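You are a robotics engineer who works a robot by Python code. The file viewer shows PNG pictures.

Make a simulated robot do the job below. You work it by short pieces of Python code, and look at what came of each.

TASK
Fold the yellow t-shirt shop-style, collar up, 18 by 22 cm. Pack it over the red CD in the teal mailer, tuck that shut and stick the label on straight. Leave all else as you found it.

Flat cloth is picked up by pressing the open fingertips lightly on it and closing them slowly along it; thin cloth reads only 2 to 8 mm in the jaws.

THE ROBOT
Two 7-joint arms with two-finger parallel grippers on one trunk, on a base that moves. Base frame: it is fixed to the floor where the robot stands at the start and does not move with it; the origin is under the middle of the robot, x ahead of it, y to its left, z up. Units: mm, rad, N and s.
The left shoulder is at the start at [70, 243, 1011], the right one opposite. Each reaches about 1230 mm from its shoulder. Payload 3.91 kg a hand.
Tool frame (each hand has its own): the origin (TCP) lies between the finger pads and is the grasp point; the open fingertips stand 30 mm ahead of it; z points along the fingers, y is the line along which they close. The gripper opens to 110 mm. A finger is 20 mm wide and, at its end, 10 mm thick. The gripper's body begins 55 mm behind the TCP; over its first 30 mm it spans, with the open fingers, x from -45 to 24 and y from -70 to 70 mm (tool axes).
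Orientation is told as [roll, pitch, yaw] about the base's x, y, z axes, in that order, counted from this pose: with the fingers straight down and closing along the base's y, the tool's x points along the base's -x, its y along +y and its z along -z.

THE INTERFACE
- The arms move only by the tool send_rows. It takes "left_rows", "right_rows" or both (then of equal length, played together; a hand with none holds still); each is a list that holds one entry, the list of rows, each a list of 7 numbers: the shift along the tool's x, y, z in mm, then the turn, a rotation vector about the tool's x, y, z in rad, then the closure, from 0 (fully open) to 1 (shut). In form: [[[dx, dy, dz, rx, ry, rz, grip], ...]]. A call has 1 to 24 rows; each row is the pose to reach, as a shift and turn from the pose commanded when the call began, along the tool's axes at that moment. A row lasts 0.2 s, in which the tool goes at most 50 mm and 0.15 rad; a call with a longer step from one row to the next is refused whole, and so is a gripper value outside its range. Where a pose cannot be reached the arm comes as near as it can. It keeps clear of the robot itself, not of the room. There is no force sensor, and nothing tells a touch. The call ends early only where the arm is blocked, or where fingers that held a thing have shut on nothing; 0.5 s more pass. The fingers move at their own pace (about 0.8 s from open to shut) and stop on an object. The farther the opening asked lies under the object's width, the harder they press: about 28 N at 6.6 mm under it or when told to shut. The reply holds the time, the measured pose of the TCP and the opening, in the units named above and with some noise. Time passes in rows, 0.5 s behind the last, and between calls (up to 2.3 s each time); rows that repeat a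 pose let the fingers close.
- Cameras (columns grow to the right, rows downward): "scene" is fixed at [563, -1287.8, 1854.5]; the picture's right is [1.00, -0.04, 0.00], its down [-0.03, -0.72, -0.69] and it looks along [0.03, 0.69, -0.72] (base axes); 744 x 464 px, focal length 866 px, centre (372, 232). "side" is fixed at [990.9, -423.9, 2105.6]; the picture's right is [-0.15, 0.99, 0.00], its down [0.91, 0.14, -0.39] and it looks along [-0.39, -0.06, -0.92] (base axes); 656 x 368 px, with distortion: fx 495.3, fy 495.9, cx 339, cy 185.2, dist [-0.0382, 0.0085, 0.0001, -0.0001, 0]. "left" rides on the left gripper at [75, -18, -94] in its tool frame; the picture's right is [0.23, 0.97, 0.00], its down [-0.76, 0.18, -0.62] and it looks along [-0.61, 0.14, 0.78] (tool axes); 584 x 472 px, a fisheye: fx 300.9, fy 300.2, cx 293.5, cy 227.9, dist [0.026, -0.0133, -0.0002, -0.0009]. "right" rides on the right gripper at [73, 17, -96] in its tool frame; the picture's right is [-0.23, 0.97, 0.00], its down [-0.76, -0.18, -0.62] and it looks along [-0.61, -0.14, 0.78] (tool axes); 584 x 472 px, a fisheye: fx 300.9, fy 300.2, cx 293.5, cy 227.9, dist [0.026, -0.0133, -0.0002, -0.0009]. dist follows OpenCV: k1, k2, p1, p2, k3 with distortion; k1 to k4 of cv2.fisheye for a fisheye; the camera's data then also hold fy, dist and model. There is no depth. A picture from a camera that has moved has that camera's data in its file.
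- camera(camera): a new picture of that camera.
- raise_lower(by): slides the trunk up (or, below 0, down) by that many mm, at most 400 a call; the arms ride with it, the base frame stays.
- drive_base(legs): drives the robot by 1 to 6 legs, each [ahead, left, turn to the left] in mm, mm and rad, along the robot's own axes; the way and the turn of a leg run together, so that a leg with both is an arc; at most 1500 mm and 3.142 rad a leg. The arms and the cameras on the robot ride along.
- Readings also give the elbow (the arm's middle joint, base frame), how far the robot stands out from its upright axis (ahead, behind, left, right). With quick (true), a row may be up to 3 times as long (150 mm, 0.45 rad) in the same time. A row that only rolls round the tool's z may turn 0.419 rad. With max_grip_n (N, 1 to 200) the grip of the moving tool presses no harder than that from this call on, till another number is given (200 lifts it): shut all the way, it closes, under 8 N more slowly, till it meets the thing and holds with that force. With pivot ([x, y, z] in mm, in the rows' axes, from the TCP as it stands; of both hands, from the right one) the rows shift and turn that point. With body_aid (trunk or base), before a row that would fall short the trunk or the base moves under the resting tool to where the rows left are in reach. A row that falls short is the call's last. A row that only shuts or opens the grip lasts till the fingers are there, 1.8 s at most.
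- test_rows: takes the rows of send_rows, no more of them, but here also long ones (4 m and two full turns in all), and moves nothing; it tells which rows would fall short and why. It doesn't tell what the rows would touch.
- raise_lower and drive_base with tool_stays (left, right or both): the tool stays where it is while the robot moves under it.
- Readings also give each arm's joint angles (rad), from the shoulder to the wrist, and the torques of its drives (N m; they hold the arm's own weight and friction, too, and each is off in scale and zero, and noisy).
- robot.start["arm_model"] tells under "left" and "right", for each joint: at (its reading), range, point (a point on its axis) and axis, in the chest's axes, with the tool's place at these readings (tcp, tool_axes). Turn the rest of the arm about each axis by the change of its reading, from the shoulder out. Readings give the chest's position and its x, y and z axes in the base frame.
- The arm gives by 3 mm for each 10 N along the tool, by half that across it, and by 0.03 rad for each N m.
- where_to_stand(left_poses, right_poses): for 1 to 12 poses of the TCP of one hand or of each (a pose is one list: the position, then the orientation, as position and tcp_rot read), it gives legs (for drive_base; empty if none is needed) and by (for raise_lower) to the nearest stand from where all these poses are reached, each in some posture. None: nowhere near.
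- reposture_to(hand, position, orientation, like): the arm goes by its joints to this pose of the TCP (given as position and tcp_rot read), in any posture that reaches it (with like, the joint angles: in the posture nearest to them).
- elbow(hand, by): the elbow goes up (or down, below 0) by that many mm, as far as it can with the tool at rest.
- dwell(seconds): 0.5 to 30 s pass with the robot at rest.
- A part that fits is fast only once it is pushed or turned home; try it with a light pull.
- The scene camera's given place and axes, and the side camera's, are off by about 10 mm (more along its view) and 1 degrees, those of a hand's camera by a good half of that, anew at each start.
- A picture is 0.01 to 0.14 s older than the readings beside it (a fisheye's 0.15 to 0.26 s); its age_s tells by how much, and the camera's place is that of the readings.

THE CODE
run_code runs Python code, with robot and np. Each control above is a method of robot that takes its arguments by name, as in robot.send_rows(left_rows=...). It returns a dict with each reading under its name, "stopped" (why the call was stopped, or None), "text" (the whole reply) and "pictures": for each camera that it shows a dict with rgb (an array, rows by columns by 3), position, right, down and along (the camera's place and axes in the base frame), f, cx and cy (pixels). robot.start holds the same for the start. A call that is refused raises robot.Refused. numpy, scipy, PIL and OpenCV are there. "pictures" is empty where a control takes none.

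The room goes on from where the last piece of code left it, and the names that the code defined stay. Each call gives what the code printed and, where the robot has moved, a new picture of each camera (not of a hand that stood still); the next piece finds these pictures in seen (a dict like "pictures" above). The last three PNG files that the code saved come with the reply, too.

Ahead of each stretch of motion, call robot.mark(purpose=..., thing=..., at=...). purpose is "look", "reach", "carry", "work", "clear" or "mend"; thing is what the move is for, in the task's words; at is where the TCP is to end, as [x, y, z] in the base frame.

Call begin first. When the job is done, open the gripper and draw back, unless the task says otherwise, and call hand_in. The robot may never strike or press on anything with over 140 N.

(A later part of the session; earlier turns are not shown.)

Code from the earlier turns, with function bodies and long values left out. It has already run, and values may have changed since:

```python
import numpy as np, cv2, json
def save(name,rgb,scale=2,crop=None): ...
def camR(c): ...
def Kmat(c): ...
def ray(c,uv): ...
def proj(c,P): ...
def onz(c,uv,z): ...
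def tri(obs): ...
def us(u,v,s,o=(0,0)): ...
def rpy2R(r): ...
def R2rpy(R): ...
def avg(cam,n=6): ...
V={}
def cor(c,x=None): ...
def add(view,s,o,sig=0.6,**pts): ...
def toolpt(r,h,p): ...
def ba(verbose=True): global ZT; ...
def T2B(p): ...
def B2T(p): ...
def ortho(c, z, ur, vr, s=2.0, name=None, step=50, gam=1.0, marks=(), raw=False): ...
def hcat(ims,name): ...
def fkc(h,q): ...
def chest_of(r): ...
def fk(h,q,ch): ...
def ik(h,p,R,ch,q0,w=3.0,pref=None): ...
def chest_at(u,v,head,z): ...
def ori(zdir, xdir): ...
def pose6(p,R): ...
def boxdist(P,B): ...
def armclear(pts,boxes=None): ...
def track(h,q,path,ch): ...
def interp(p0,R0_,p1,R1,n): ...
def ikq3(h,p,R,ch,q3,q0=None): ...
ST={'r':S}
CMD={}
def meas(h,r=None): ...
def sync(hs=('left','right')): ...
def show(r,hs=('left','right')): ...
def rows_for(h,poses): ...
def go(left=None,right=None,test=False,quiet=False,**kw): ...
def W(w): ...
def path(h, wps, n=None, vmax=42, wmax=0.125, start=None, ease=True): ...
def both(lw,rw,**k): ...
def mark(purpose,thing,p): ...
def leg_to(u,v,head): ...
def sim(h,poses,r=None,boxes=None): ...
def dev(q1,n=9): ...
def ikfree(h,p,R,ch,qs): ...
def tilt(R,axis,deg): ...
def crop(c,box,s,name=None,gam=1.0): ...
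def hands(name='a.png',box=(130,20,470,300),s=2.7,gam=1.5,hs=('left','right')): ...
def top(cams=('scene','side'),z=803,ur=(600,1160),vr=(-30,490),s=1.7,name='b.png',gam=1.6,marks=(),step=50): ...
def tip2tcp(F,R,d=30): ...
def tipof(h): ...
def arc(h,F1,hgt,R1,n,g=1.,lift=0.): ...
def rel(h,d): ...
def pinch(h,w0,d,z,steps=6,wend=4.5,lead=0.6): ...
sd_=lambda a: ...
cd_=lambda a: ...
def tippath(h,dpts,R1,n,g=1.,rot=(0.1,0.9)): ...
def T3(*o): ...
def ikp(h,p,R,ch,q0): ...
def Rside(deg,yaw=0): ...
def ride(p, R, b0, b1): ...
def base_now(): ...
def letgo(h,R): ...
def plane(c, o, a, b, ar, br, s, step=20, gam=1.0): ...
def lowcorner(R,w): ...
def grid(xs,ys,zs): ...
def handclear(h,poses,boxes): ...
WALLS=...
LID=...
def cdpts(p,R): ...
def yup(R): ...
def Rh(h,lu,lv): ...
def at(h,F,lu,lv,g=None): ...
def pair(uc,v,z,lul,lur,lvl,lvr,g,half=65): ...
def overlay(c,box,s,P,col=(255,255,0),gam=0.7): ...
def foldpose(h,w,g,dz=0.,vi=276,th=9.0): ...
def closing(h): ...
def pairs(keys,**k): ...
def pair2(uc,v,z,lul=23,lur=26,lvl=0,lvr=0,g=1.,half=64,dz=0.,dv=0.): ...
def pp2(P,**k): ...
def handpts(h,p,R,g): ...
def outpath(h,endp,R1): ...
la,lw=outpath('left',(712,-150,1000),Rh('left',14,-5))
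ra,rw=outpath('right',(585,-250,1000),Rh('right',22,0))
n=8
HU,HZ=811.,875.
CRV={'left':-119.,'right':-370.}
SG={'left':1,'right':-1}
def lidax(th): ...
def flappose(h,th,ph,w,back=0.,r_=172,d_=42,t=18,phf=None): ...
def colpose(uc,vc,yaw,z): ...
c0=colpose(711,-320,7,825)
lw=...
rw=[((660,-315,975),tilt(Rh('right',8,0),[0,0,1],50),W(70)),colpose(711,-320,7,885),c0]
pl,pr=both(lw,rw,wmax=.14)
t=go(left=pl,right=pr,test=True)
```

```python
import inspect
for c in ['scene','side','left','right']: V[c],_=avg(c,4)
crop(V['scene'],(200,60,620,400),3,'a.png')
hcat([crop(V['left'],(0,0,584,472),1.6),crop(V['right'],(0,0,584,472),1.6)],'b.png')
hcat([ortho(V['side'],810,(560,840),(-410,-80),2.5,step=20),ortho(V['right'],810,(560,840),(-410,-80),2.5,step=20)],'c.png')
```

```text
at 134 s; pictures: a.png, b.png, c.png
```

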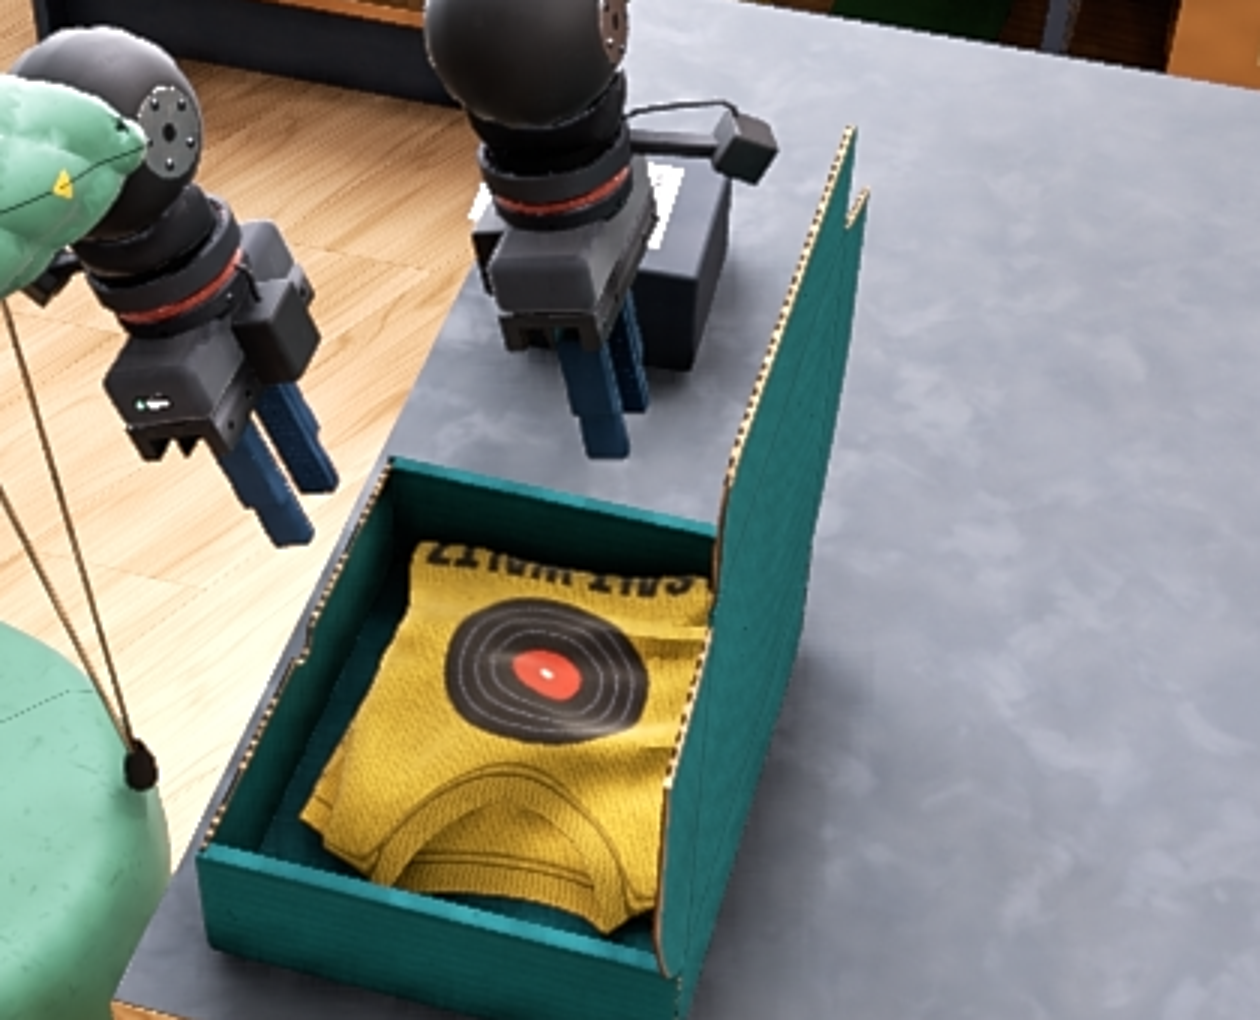

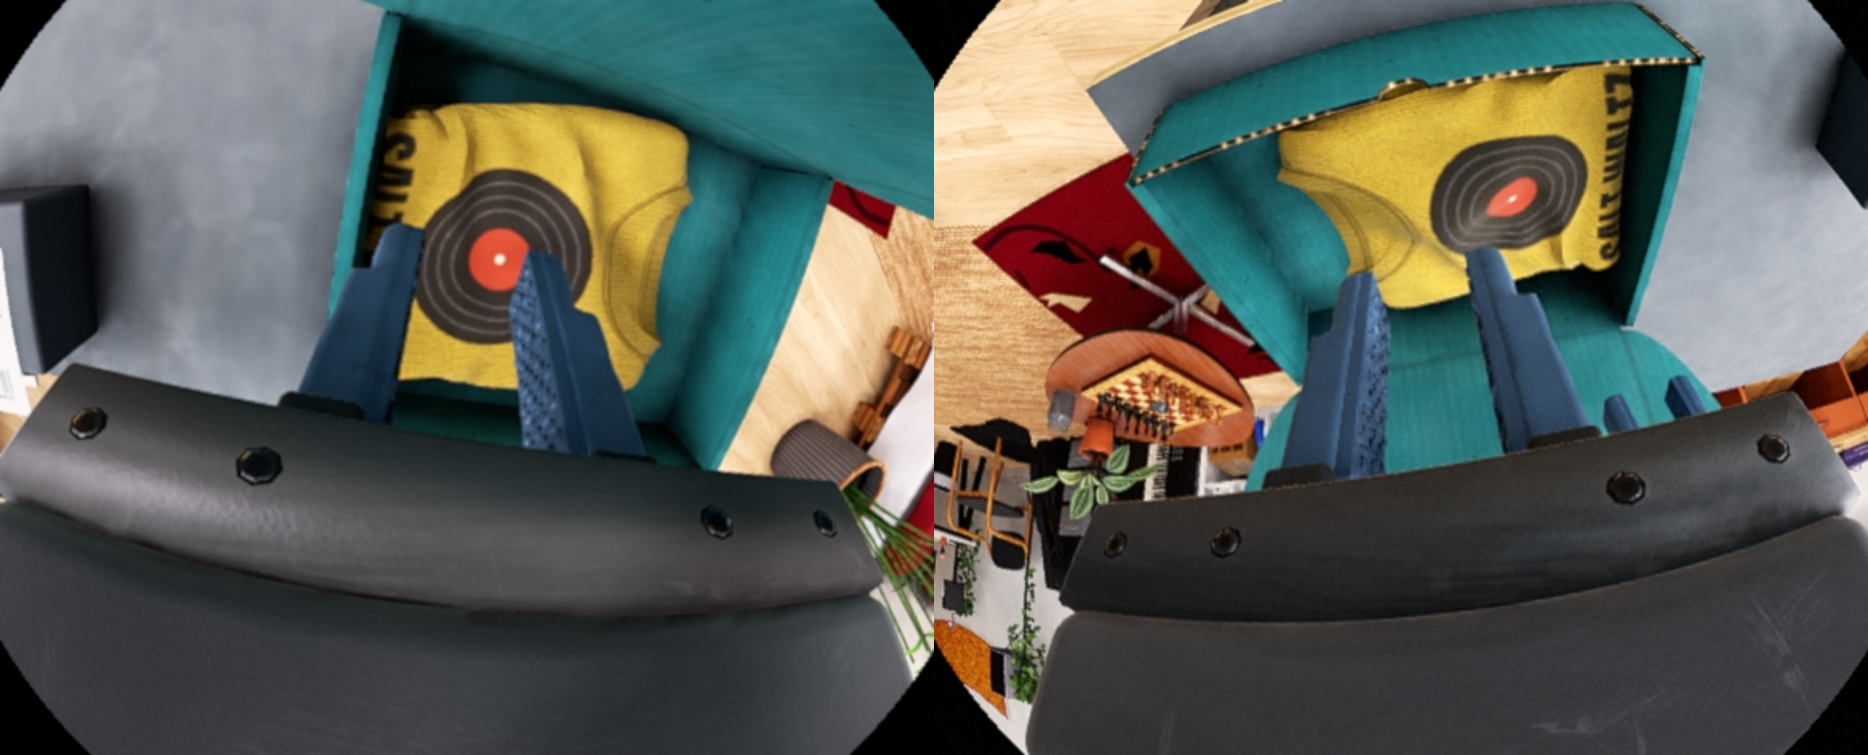

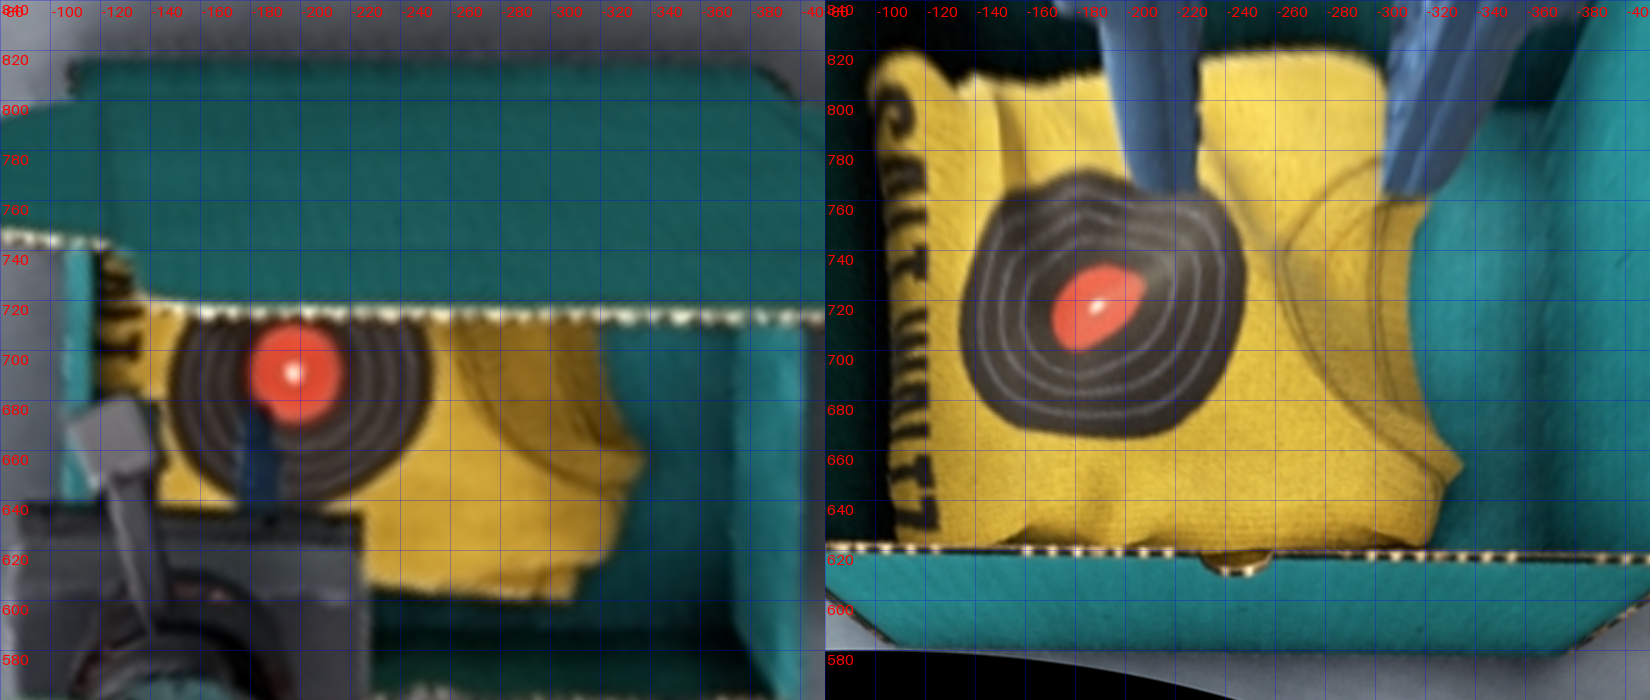

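```python
mark('reach','yellow t-shirt',pr[-1][0])
r=go(left=pl,right=pr)
for c in ['scene','side','left','right']: V[c],_=avg(c,4)
crop(V['scene'],(230,100,560,410),3.5,'a.png')
hcat([crop(V['left'],(0,0,584,472),1.6),crop(V['right'],(0,0,584,472),1.6)],'b.png')
ortho(V['right'],808,(560,840),(-410,-80),3,step=20,name='c.png')
```

```text
left p [ 812.1  -50.9 1128.1] d [ 1.1 -0.2  0.3] da 0.4 w 30.1 q [1.16, 0.42, -1.29, 1.69, 1.33, -1.42, -0.39] elb [ 583.  459. 1258.] clr 151 tq [41.64, 2.0, 23.02, 3.29, 0.18, 0.16, 0.26]
right p [ 711.7 -320.9  854.6] d [ 0.7 -0.9 -0.4] da 0.3 w 97.1 q [1.16, 0.98, -1.81, 1.77, 1.17, -1.06, -0.76] elb [ 416. -642. 1308.] clr 53 tq [28.58, 9.74, 21.61, 2.1, -0.16, -0.21, 0.13]
t 138.7
at 139 s; pictures: scene, right, left, side, a.png, b.png, c.png
```

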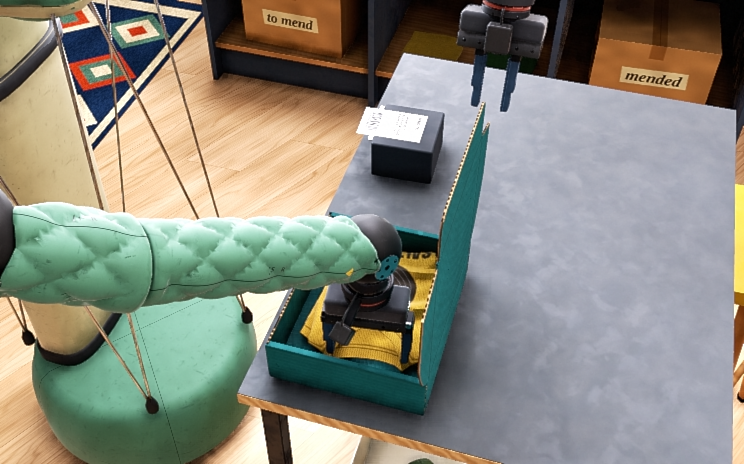

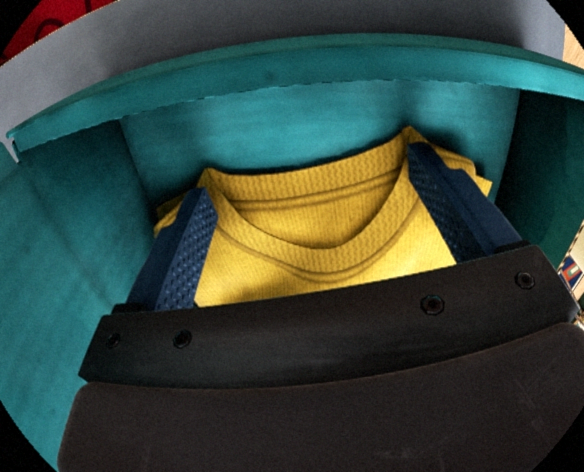

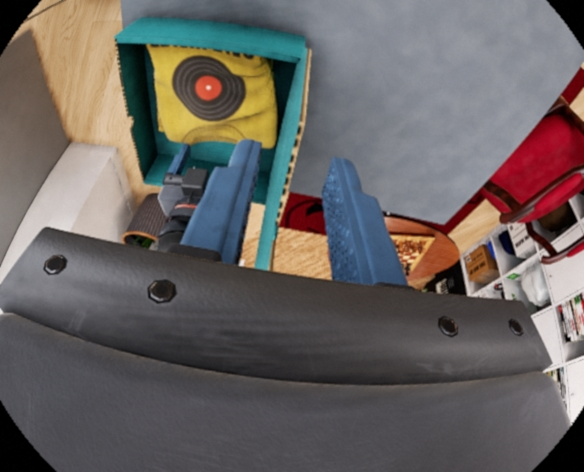

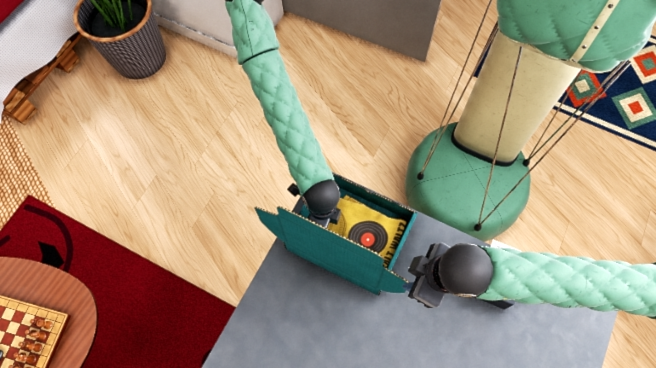

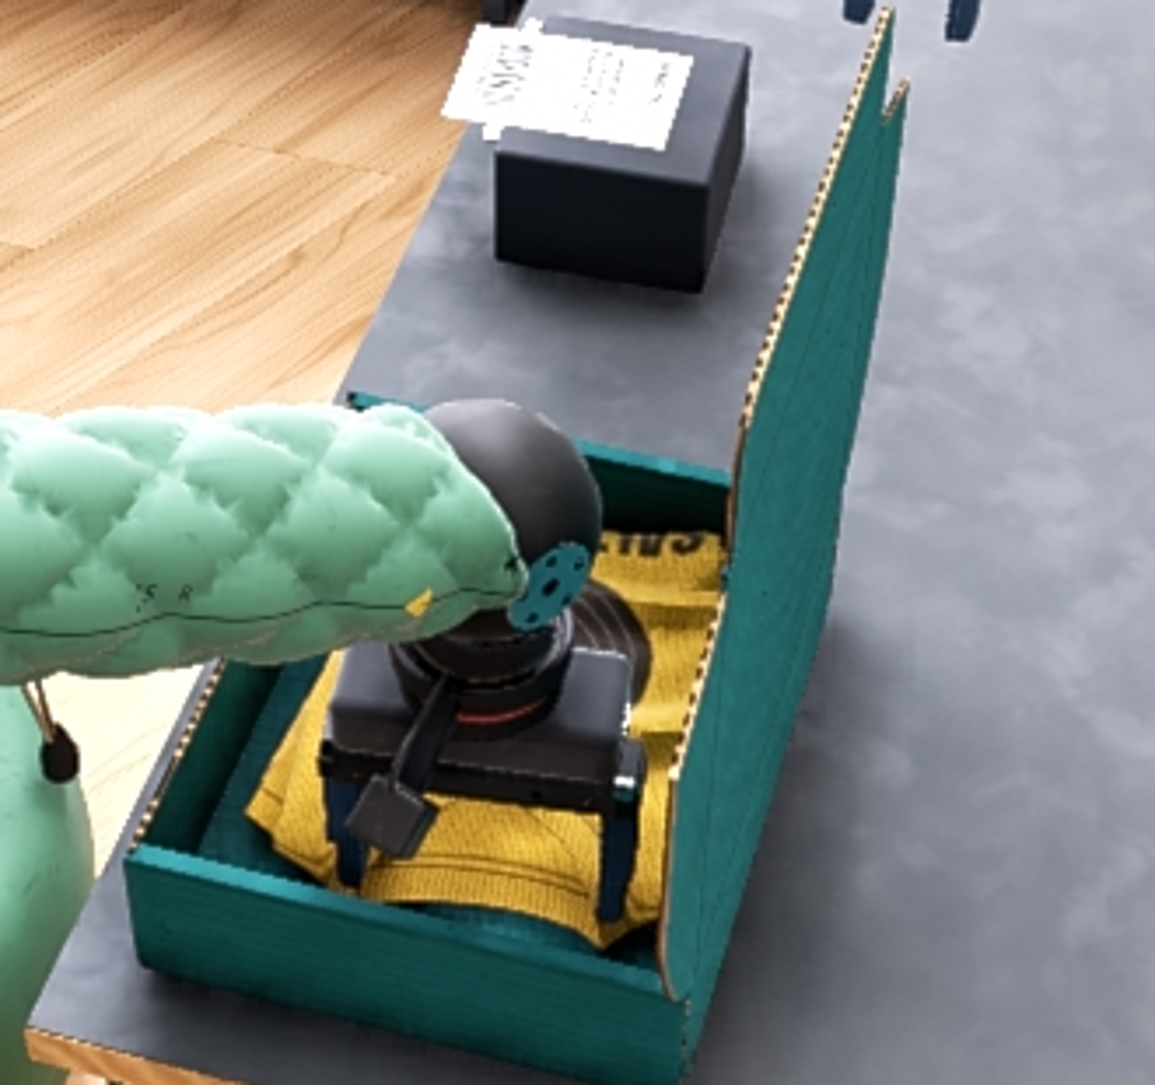

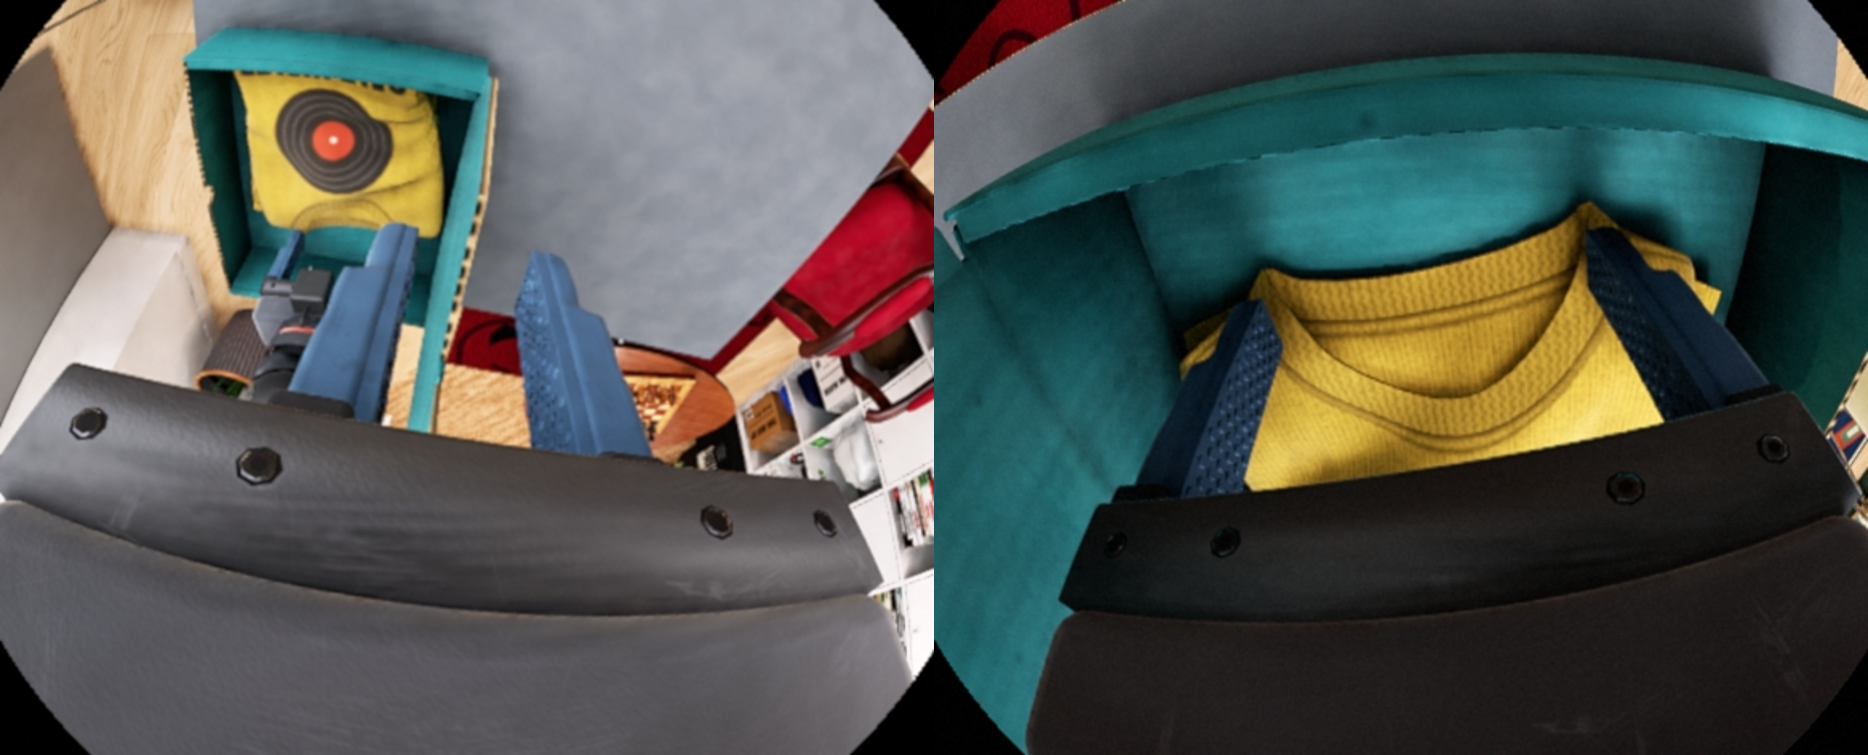

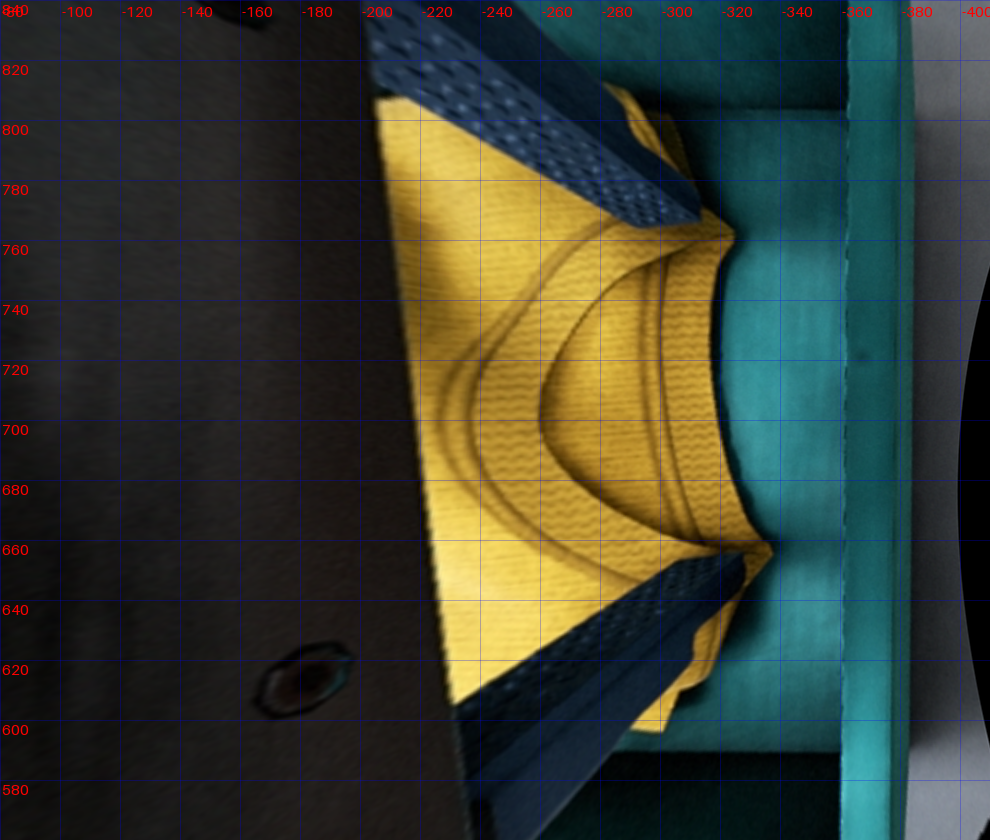

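```python
V['left0']=V['left']; V['right0']=V['right']; V['scene0']=V['scene']
mark('work','yellow t-shirt',colpose(691,-339,0,805.5)[0])
r=go(right=[colpose(710.5,-320,7,z) for z in (817,810,806.5,805.3)])
for i in range(3):
    rr=robot.camera(camera='right'); ST['r']=rr; print(meas('right')[0]-CMD['right'][0], rr['right_joint torques'])
for c in ['scene','left','right']: V[c],_=avg(c,4)
hcat([ortho(V['left0'],815,(560,840),(-410,-80),2.5,step=20),ortho(V['left'],815,(560,840),(-410,-80),2.5,step=20)],'b.png')
ortho(V['right'],806,(560,840),(-410,-80),3,step=20,name='c.png')
```

```text
right p [ 711.3 -319.9  838. ] d [0.8 0.1 2.7] da 0.4 w 97.1 q [1.13, 0.96, -1.81, 1.75, 1.16, -1.03, -0.76] elb [ 418. -637. 1299.] clr 54 tq [26.67, 9.56, 18.56, 2.33, -0.12, 0.01, -0.02]
t 139.7
Traceback (most recent call last):
  File "code68", line 5, in <module>
    rr=robot.camera(camera='right'); ST['r']=rr; print(meas('right')[0]-CMD['right'][0], rr['right_joint torques'])
                                                       ~~~~^^^^^^^^^
  File "code10", line 5, in meas
    r=r or ST['r']; return B2T(r[h+'_position']),rpy2R(r[h+'_tcp_rot'])
                               ~^^^^^^^^^^^^^^^
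KeyError: 'right_position'
at 140 s; pictures: scene, right, side
```

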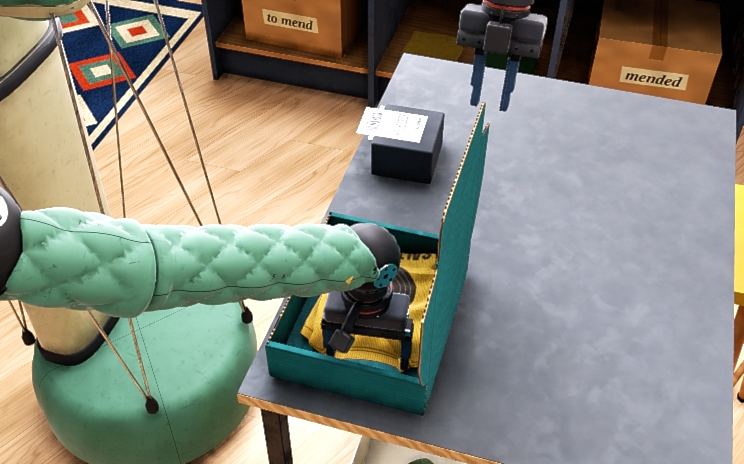

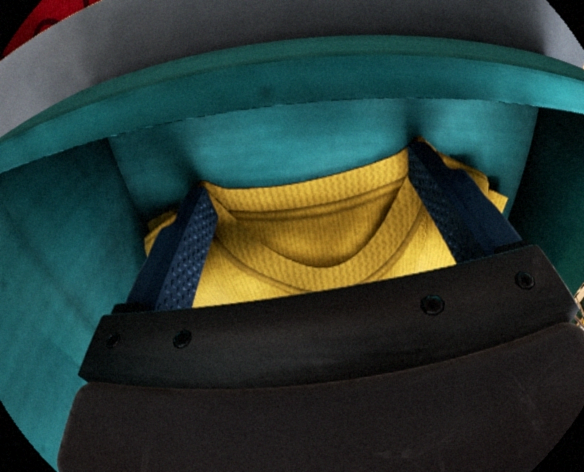

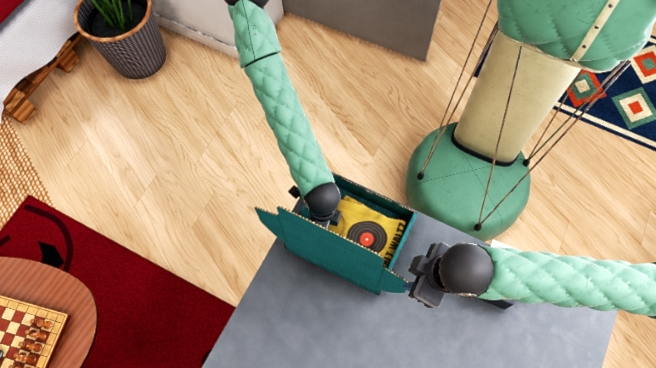

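```python
ST['r']=r
for c in ['scene','left','right']: V[c],_=avg(c,5)
hcat([ortho(V['left0'],815,(560,840),(-410,-80),2.5,step=20),ortho(V['left'],815,(560,840),(-410,-80),2.5,step=20)],'b.png')
ortho(V['right'],807,(560,840),(-410,-200),3.5,step=20,name='c.png',gam=.8)
crop(V['left'],(100,0,330,200),5,'a.png')
```

```text
at 140 s; pictures: b.png, c.png, a.png
```

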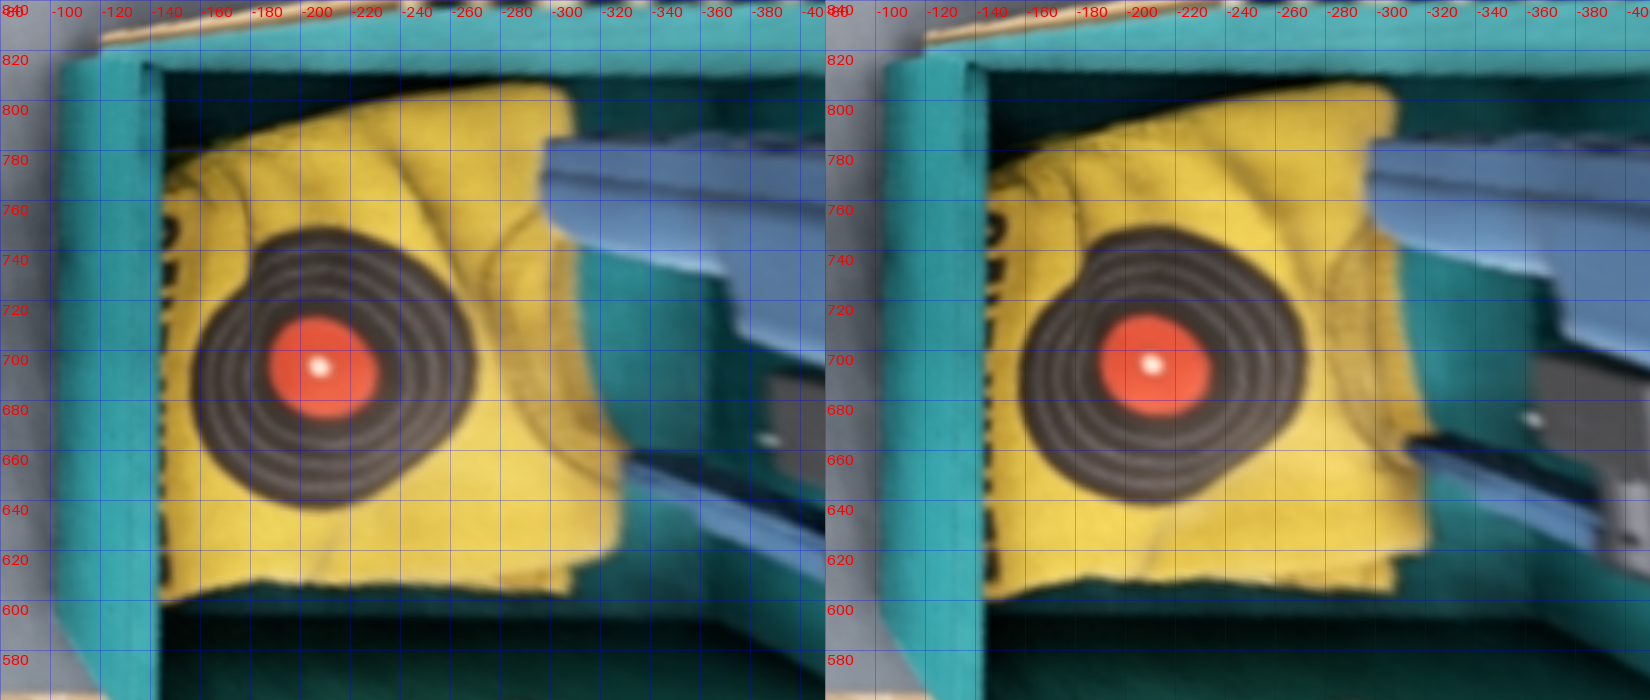

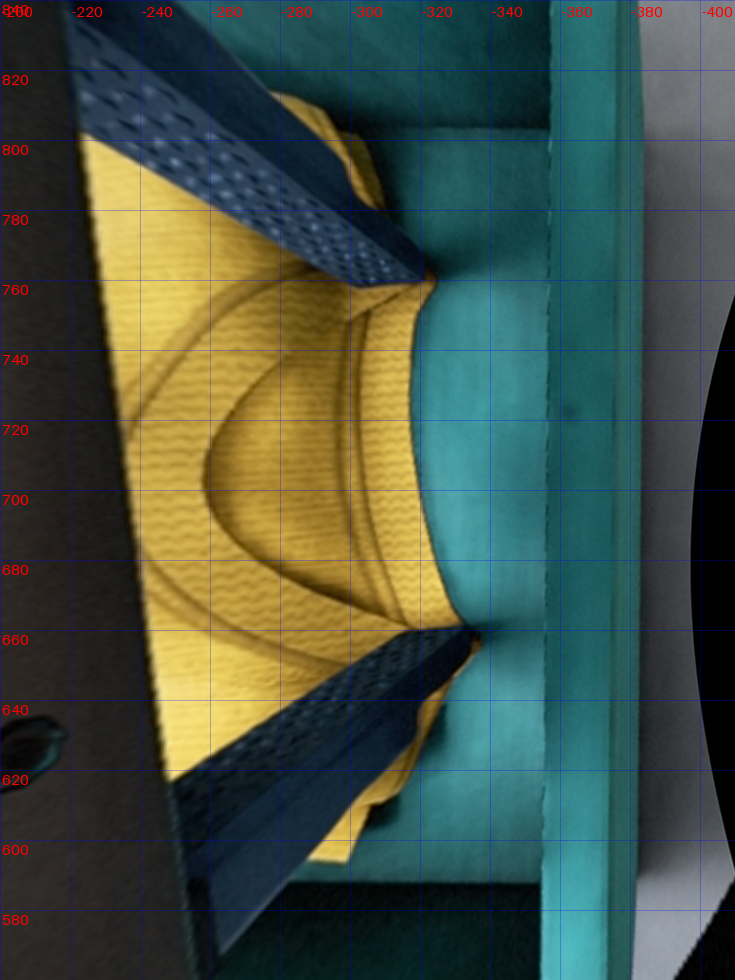

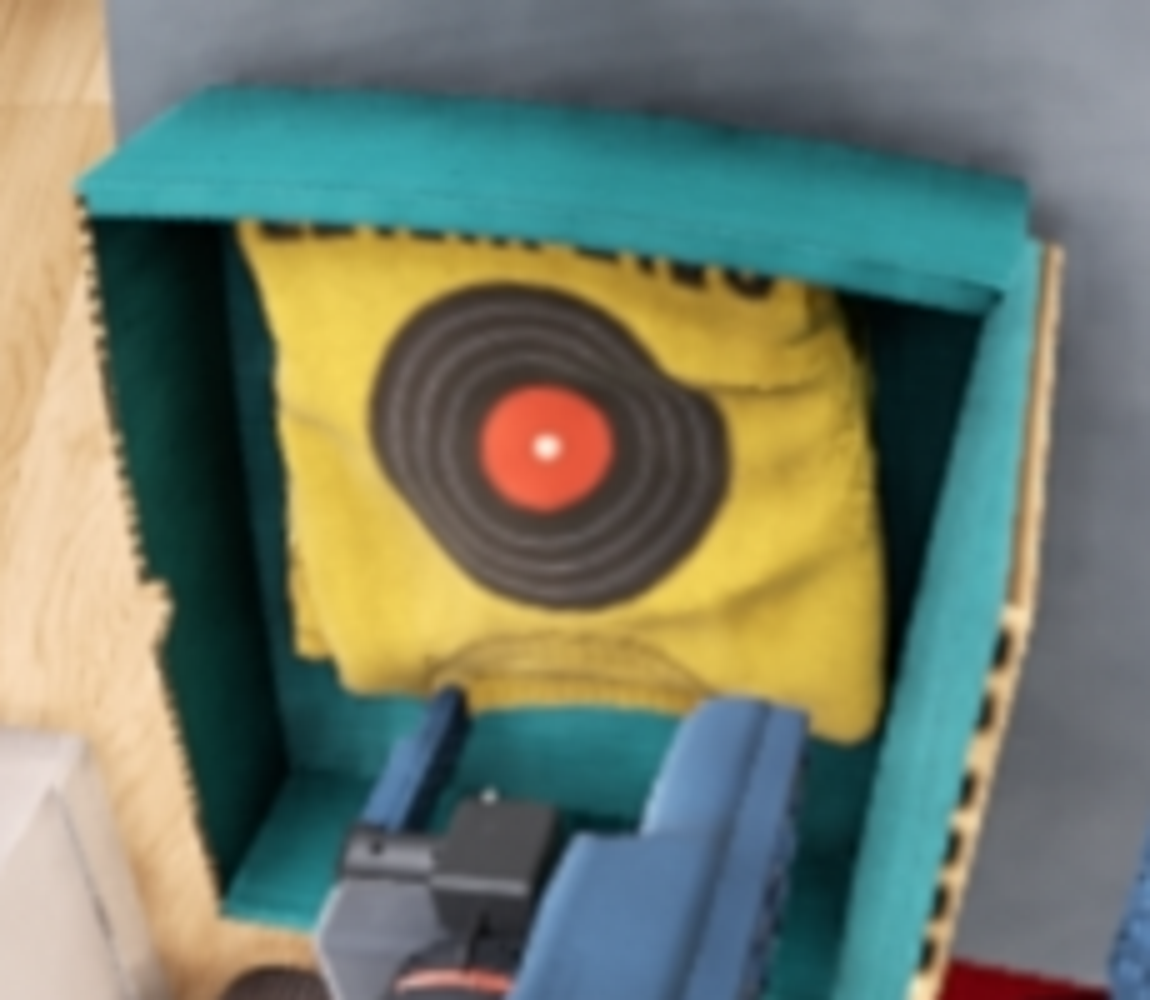

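```python
r=go(right=[colpose(710.3,-320.5,6.9,807.0),colpose(707.5,-324,5.8,807.2),colpose(704,-328,4.3,807.2),colpose(701,-331,3.2,807.2)])
for c in ['scene','left','right']: V[c],_=avg(c,5)
hcat([ortho(V['left0'],815,(560,840),(-410,-80),2.5,step=20),ortho(V['left'],815,(560,840),(-410,-80),2.5,step=20)],'b.png')
ortho(V['right'],807,(560,840),(-410,-200),3.5,step=20,name='c.png',gam=.8)
```

```text
right p [ 701.4 -331.   837.4] d [0.4 0.  0.2] da 0.4 w 97.1 q [1.12, 0.99, -1.8, 1.76, 1.15, -1.03, -0.7] elb [ 407. -646. 1300.] clr 64 tq [27.5, 12.09, 20.22, 2.67, -0.4, -0.67, 0.19]
t 141.1
at 141 s; pictures: scene, right, side, b.png, c.png
```

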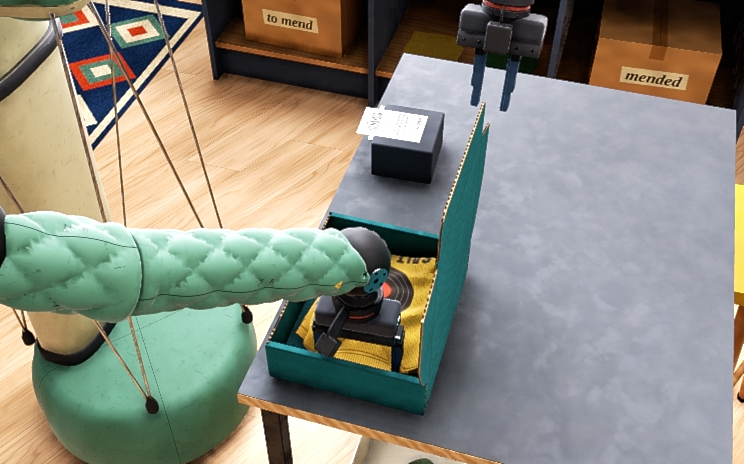

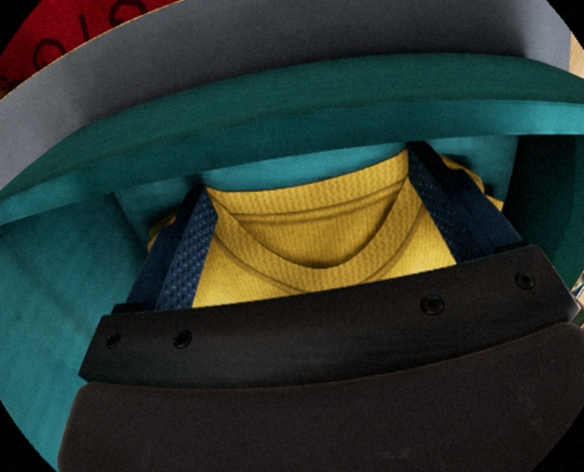

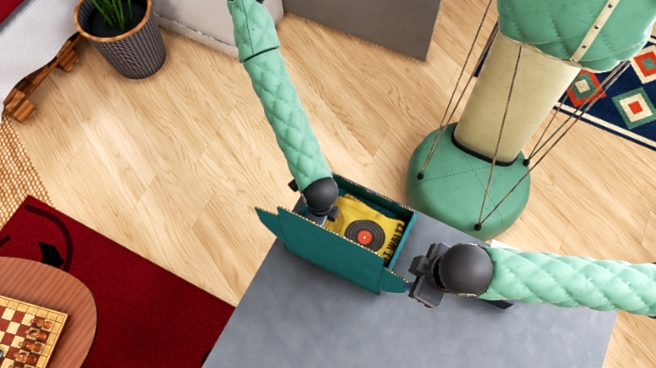

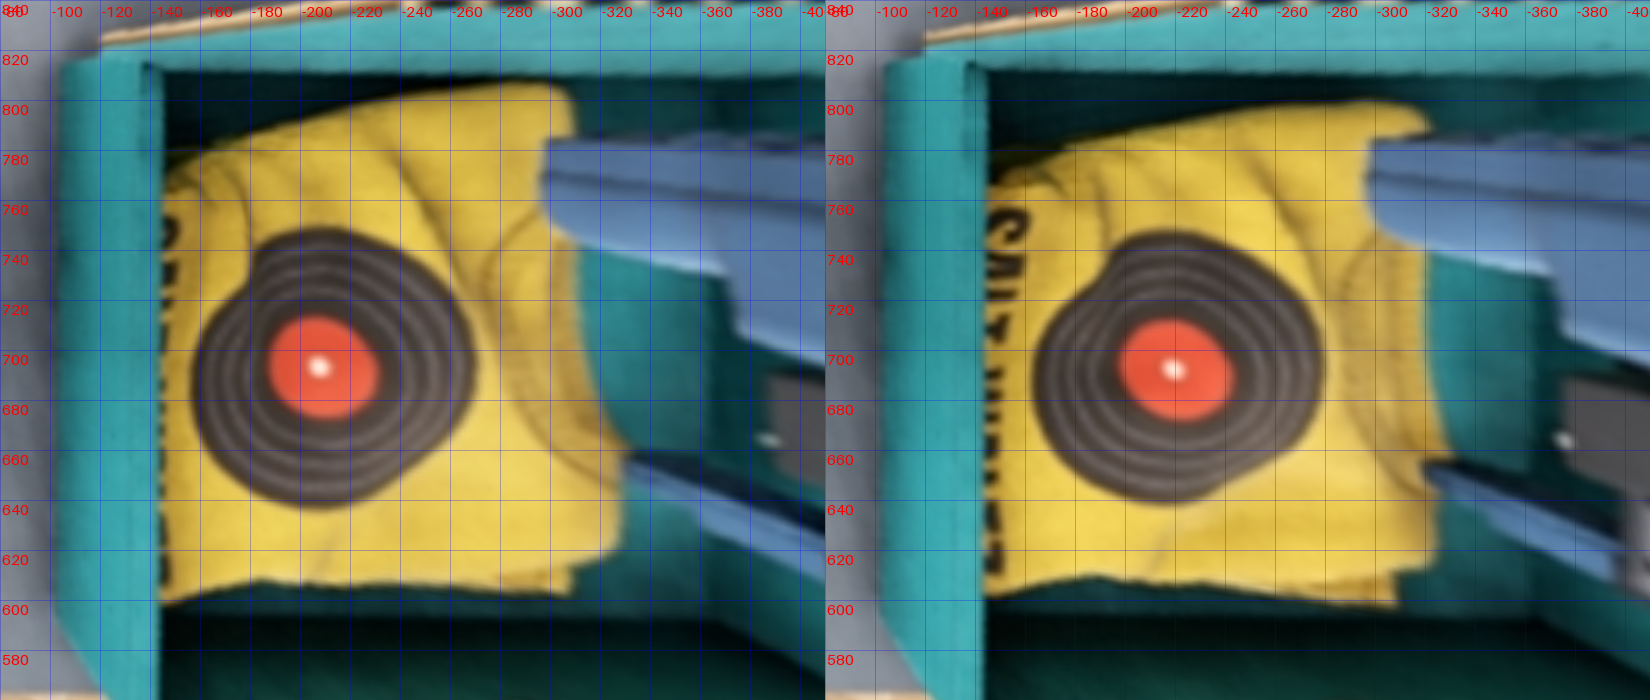

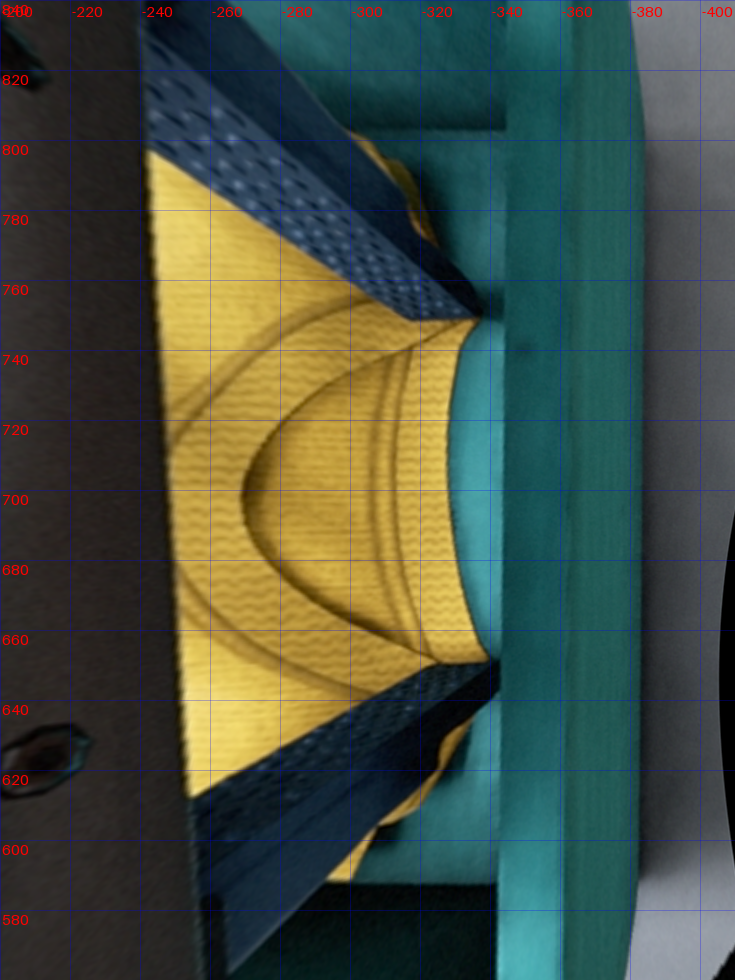

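```python
V['side'],_=avg('side',6)
hcat([crop(V['scene'],(280,230,450,390),5.5),crop(V['side'],(320,175,420,275),8.8)],'a.png')
hcat([crop(V['right'],(120,150,280,290),5.5,gam=.8),crop(V['right'],(380,120,540,260),5.5,gam=.8)],'b.png')
print(B2T(cor(V['left'])['position']),B2T(cor(V['right'])['position']))
```

```text
[ 801.2   34.  1196.2] [ 692.1 -400.3  930.4]
at 141 s; pictures: a.png, b.png
```

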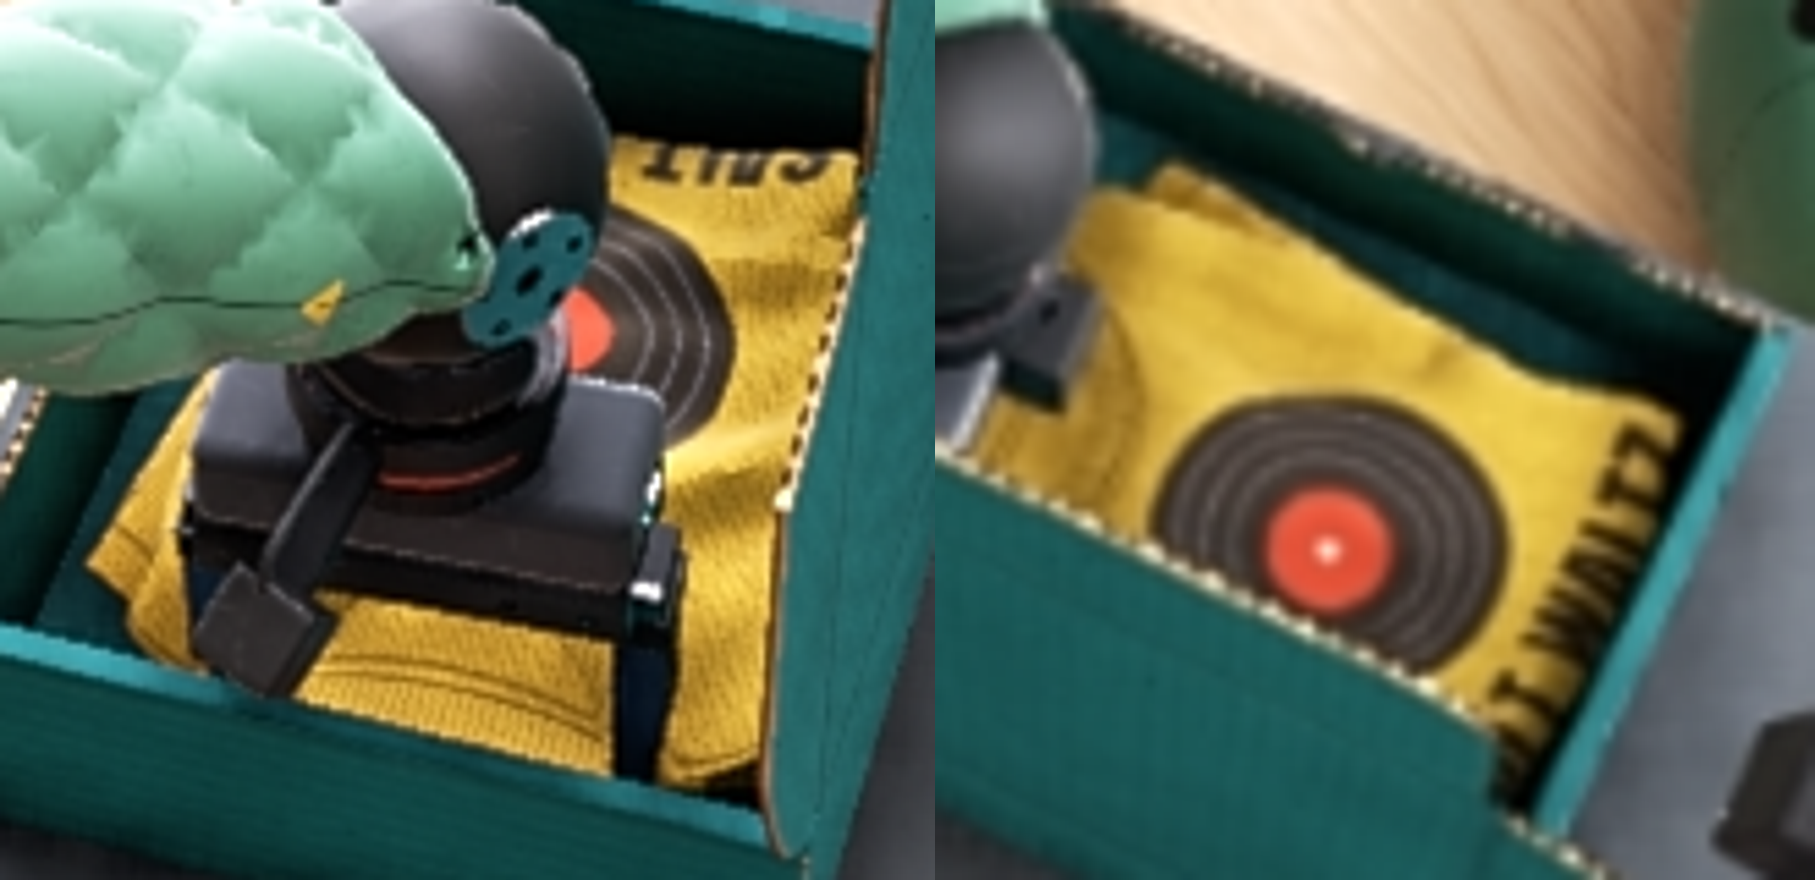

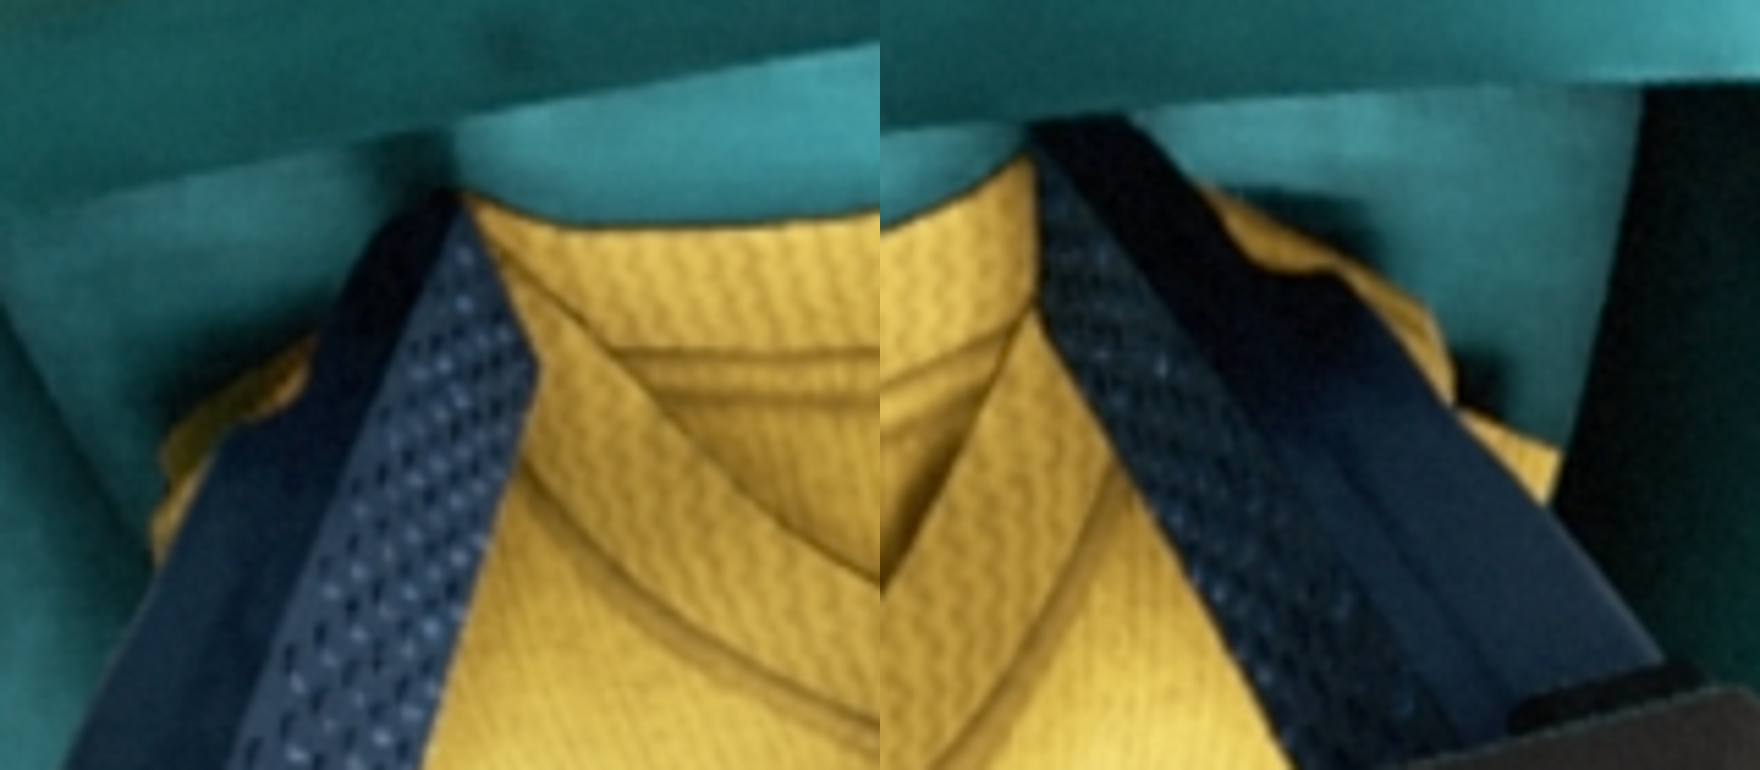

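```python
print('hemN',T3(('scene',(88,567),5.5,(280,230)),('side',(1172-935,162),8.8,(320,175)),('right',(1560-880,455),5.5,(380,120))))
print('shN',T3(('scene',(128,632),5.5,(280,230)),('side',(1100-935,190),8.8,(320,175)),('right',(1438-880,325),5.5,(380,120))))
hcat([ortho(V['side'],z,(570,740),(-380,-100),3,step=20) for z in (818,835)],'a.png')
crop(V['left'],(130,20,300,170),6,'b.png')
```

```text
hemN (array([ 595.7, -307.8,  814.5]), [1.5, 0.6, 1.4])
shN (array([ 613.4, -324.3,  813.4]), [1.8, 1.2, 1.9])
at 141 s; pictures: a.png, b.png
```

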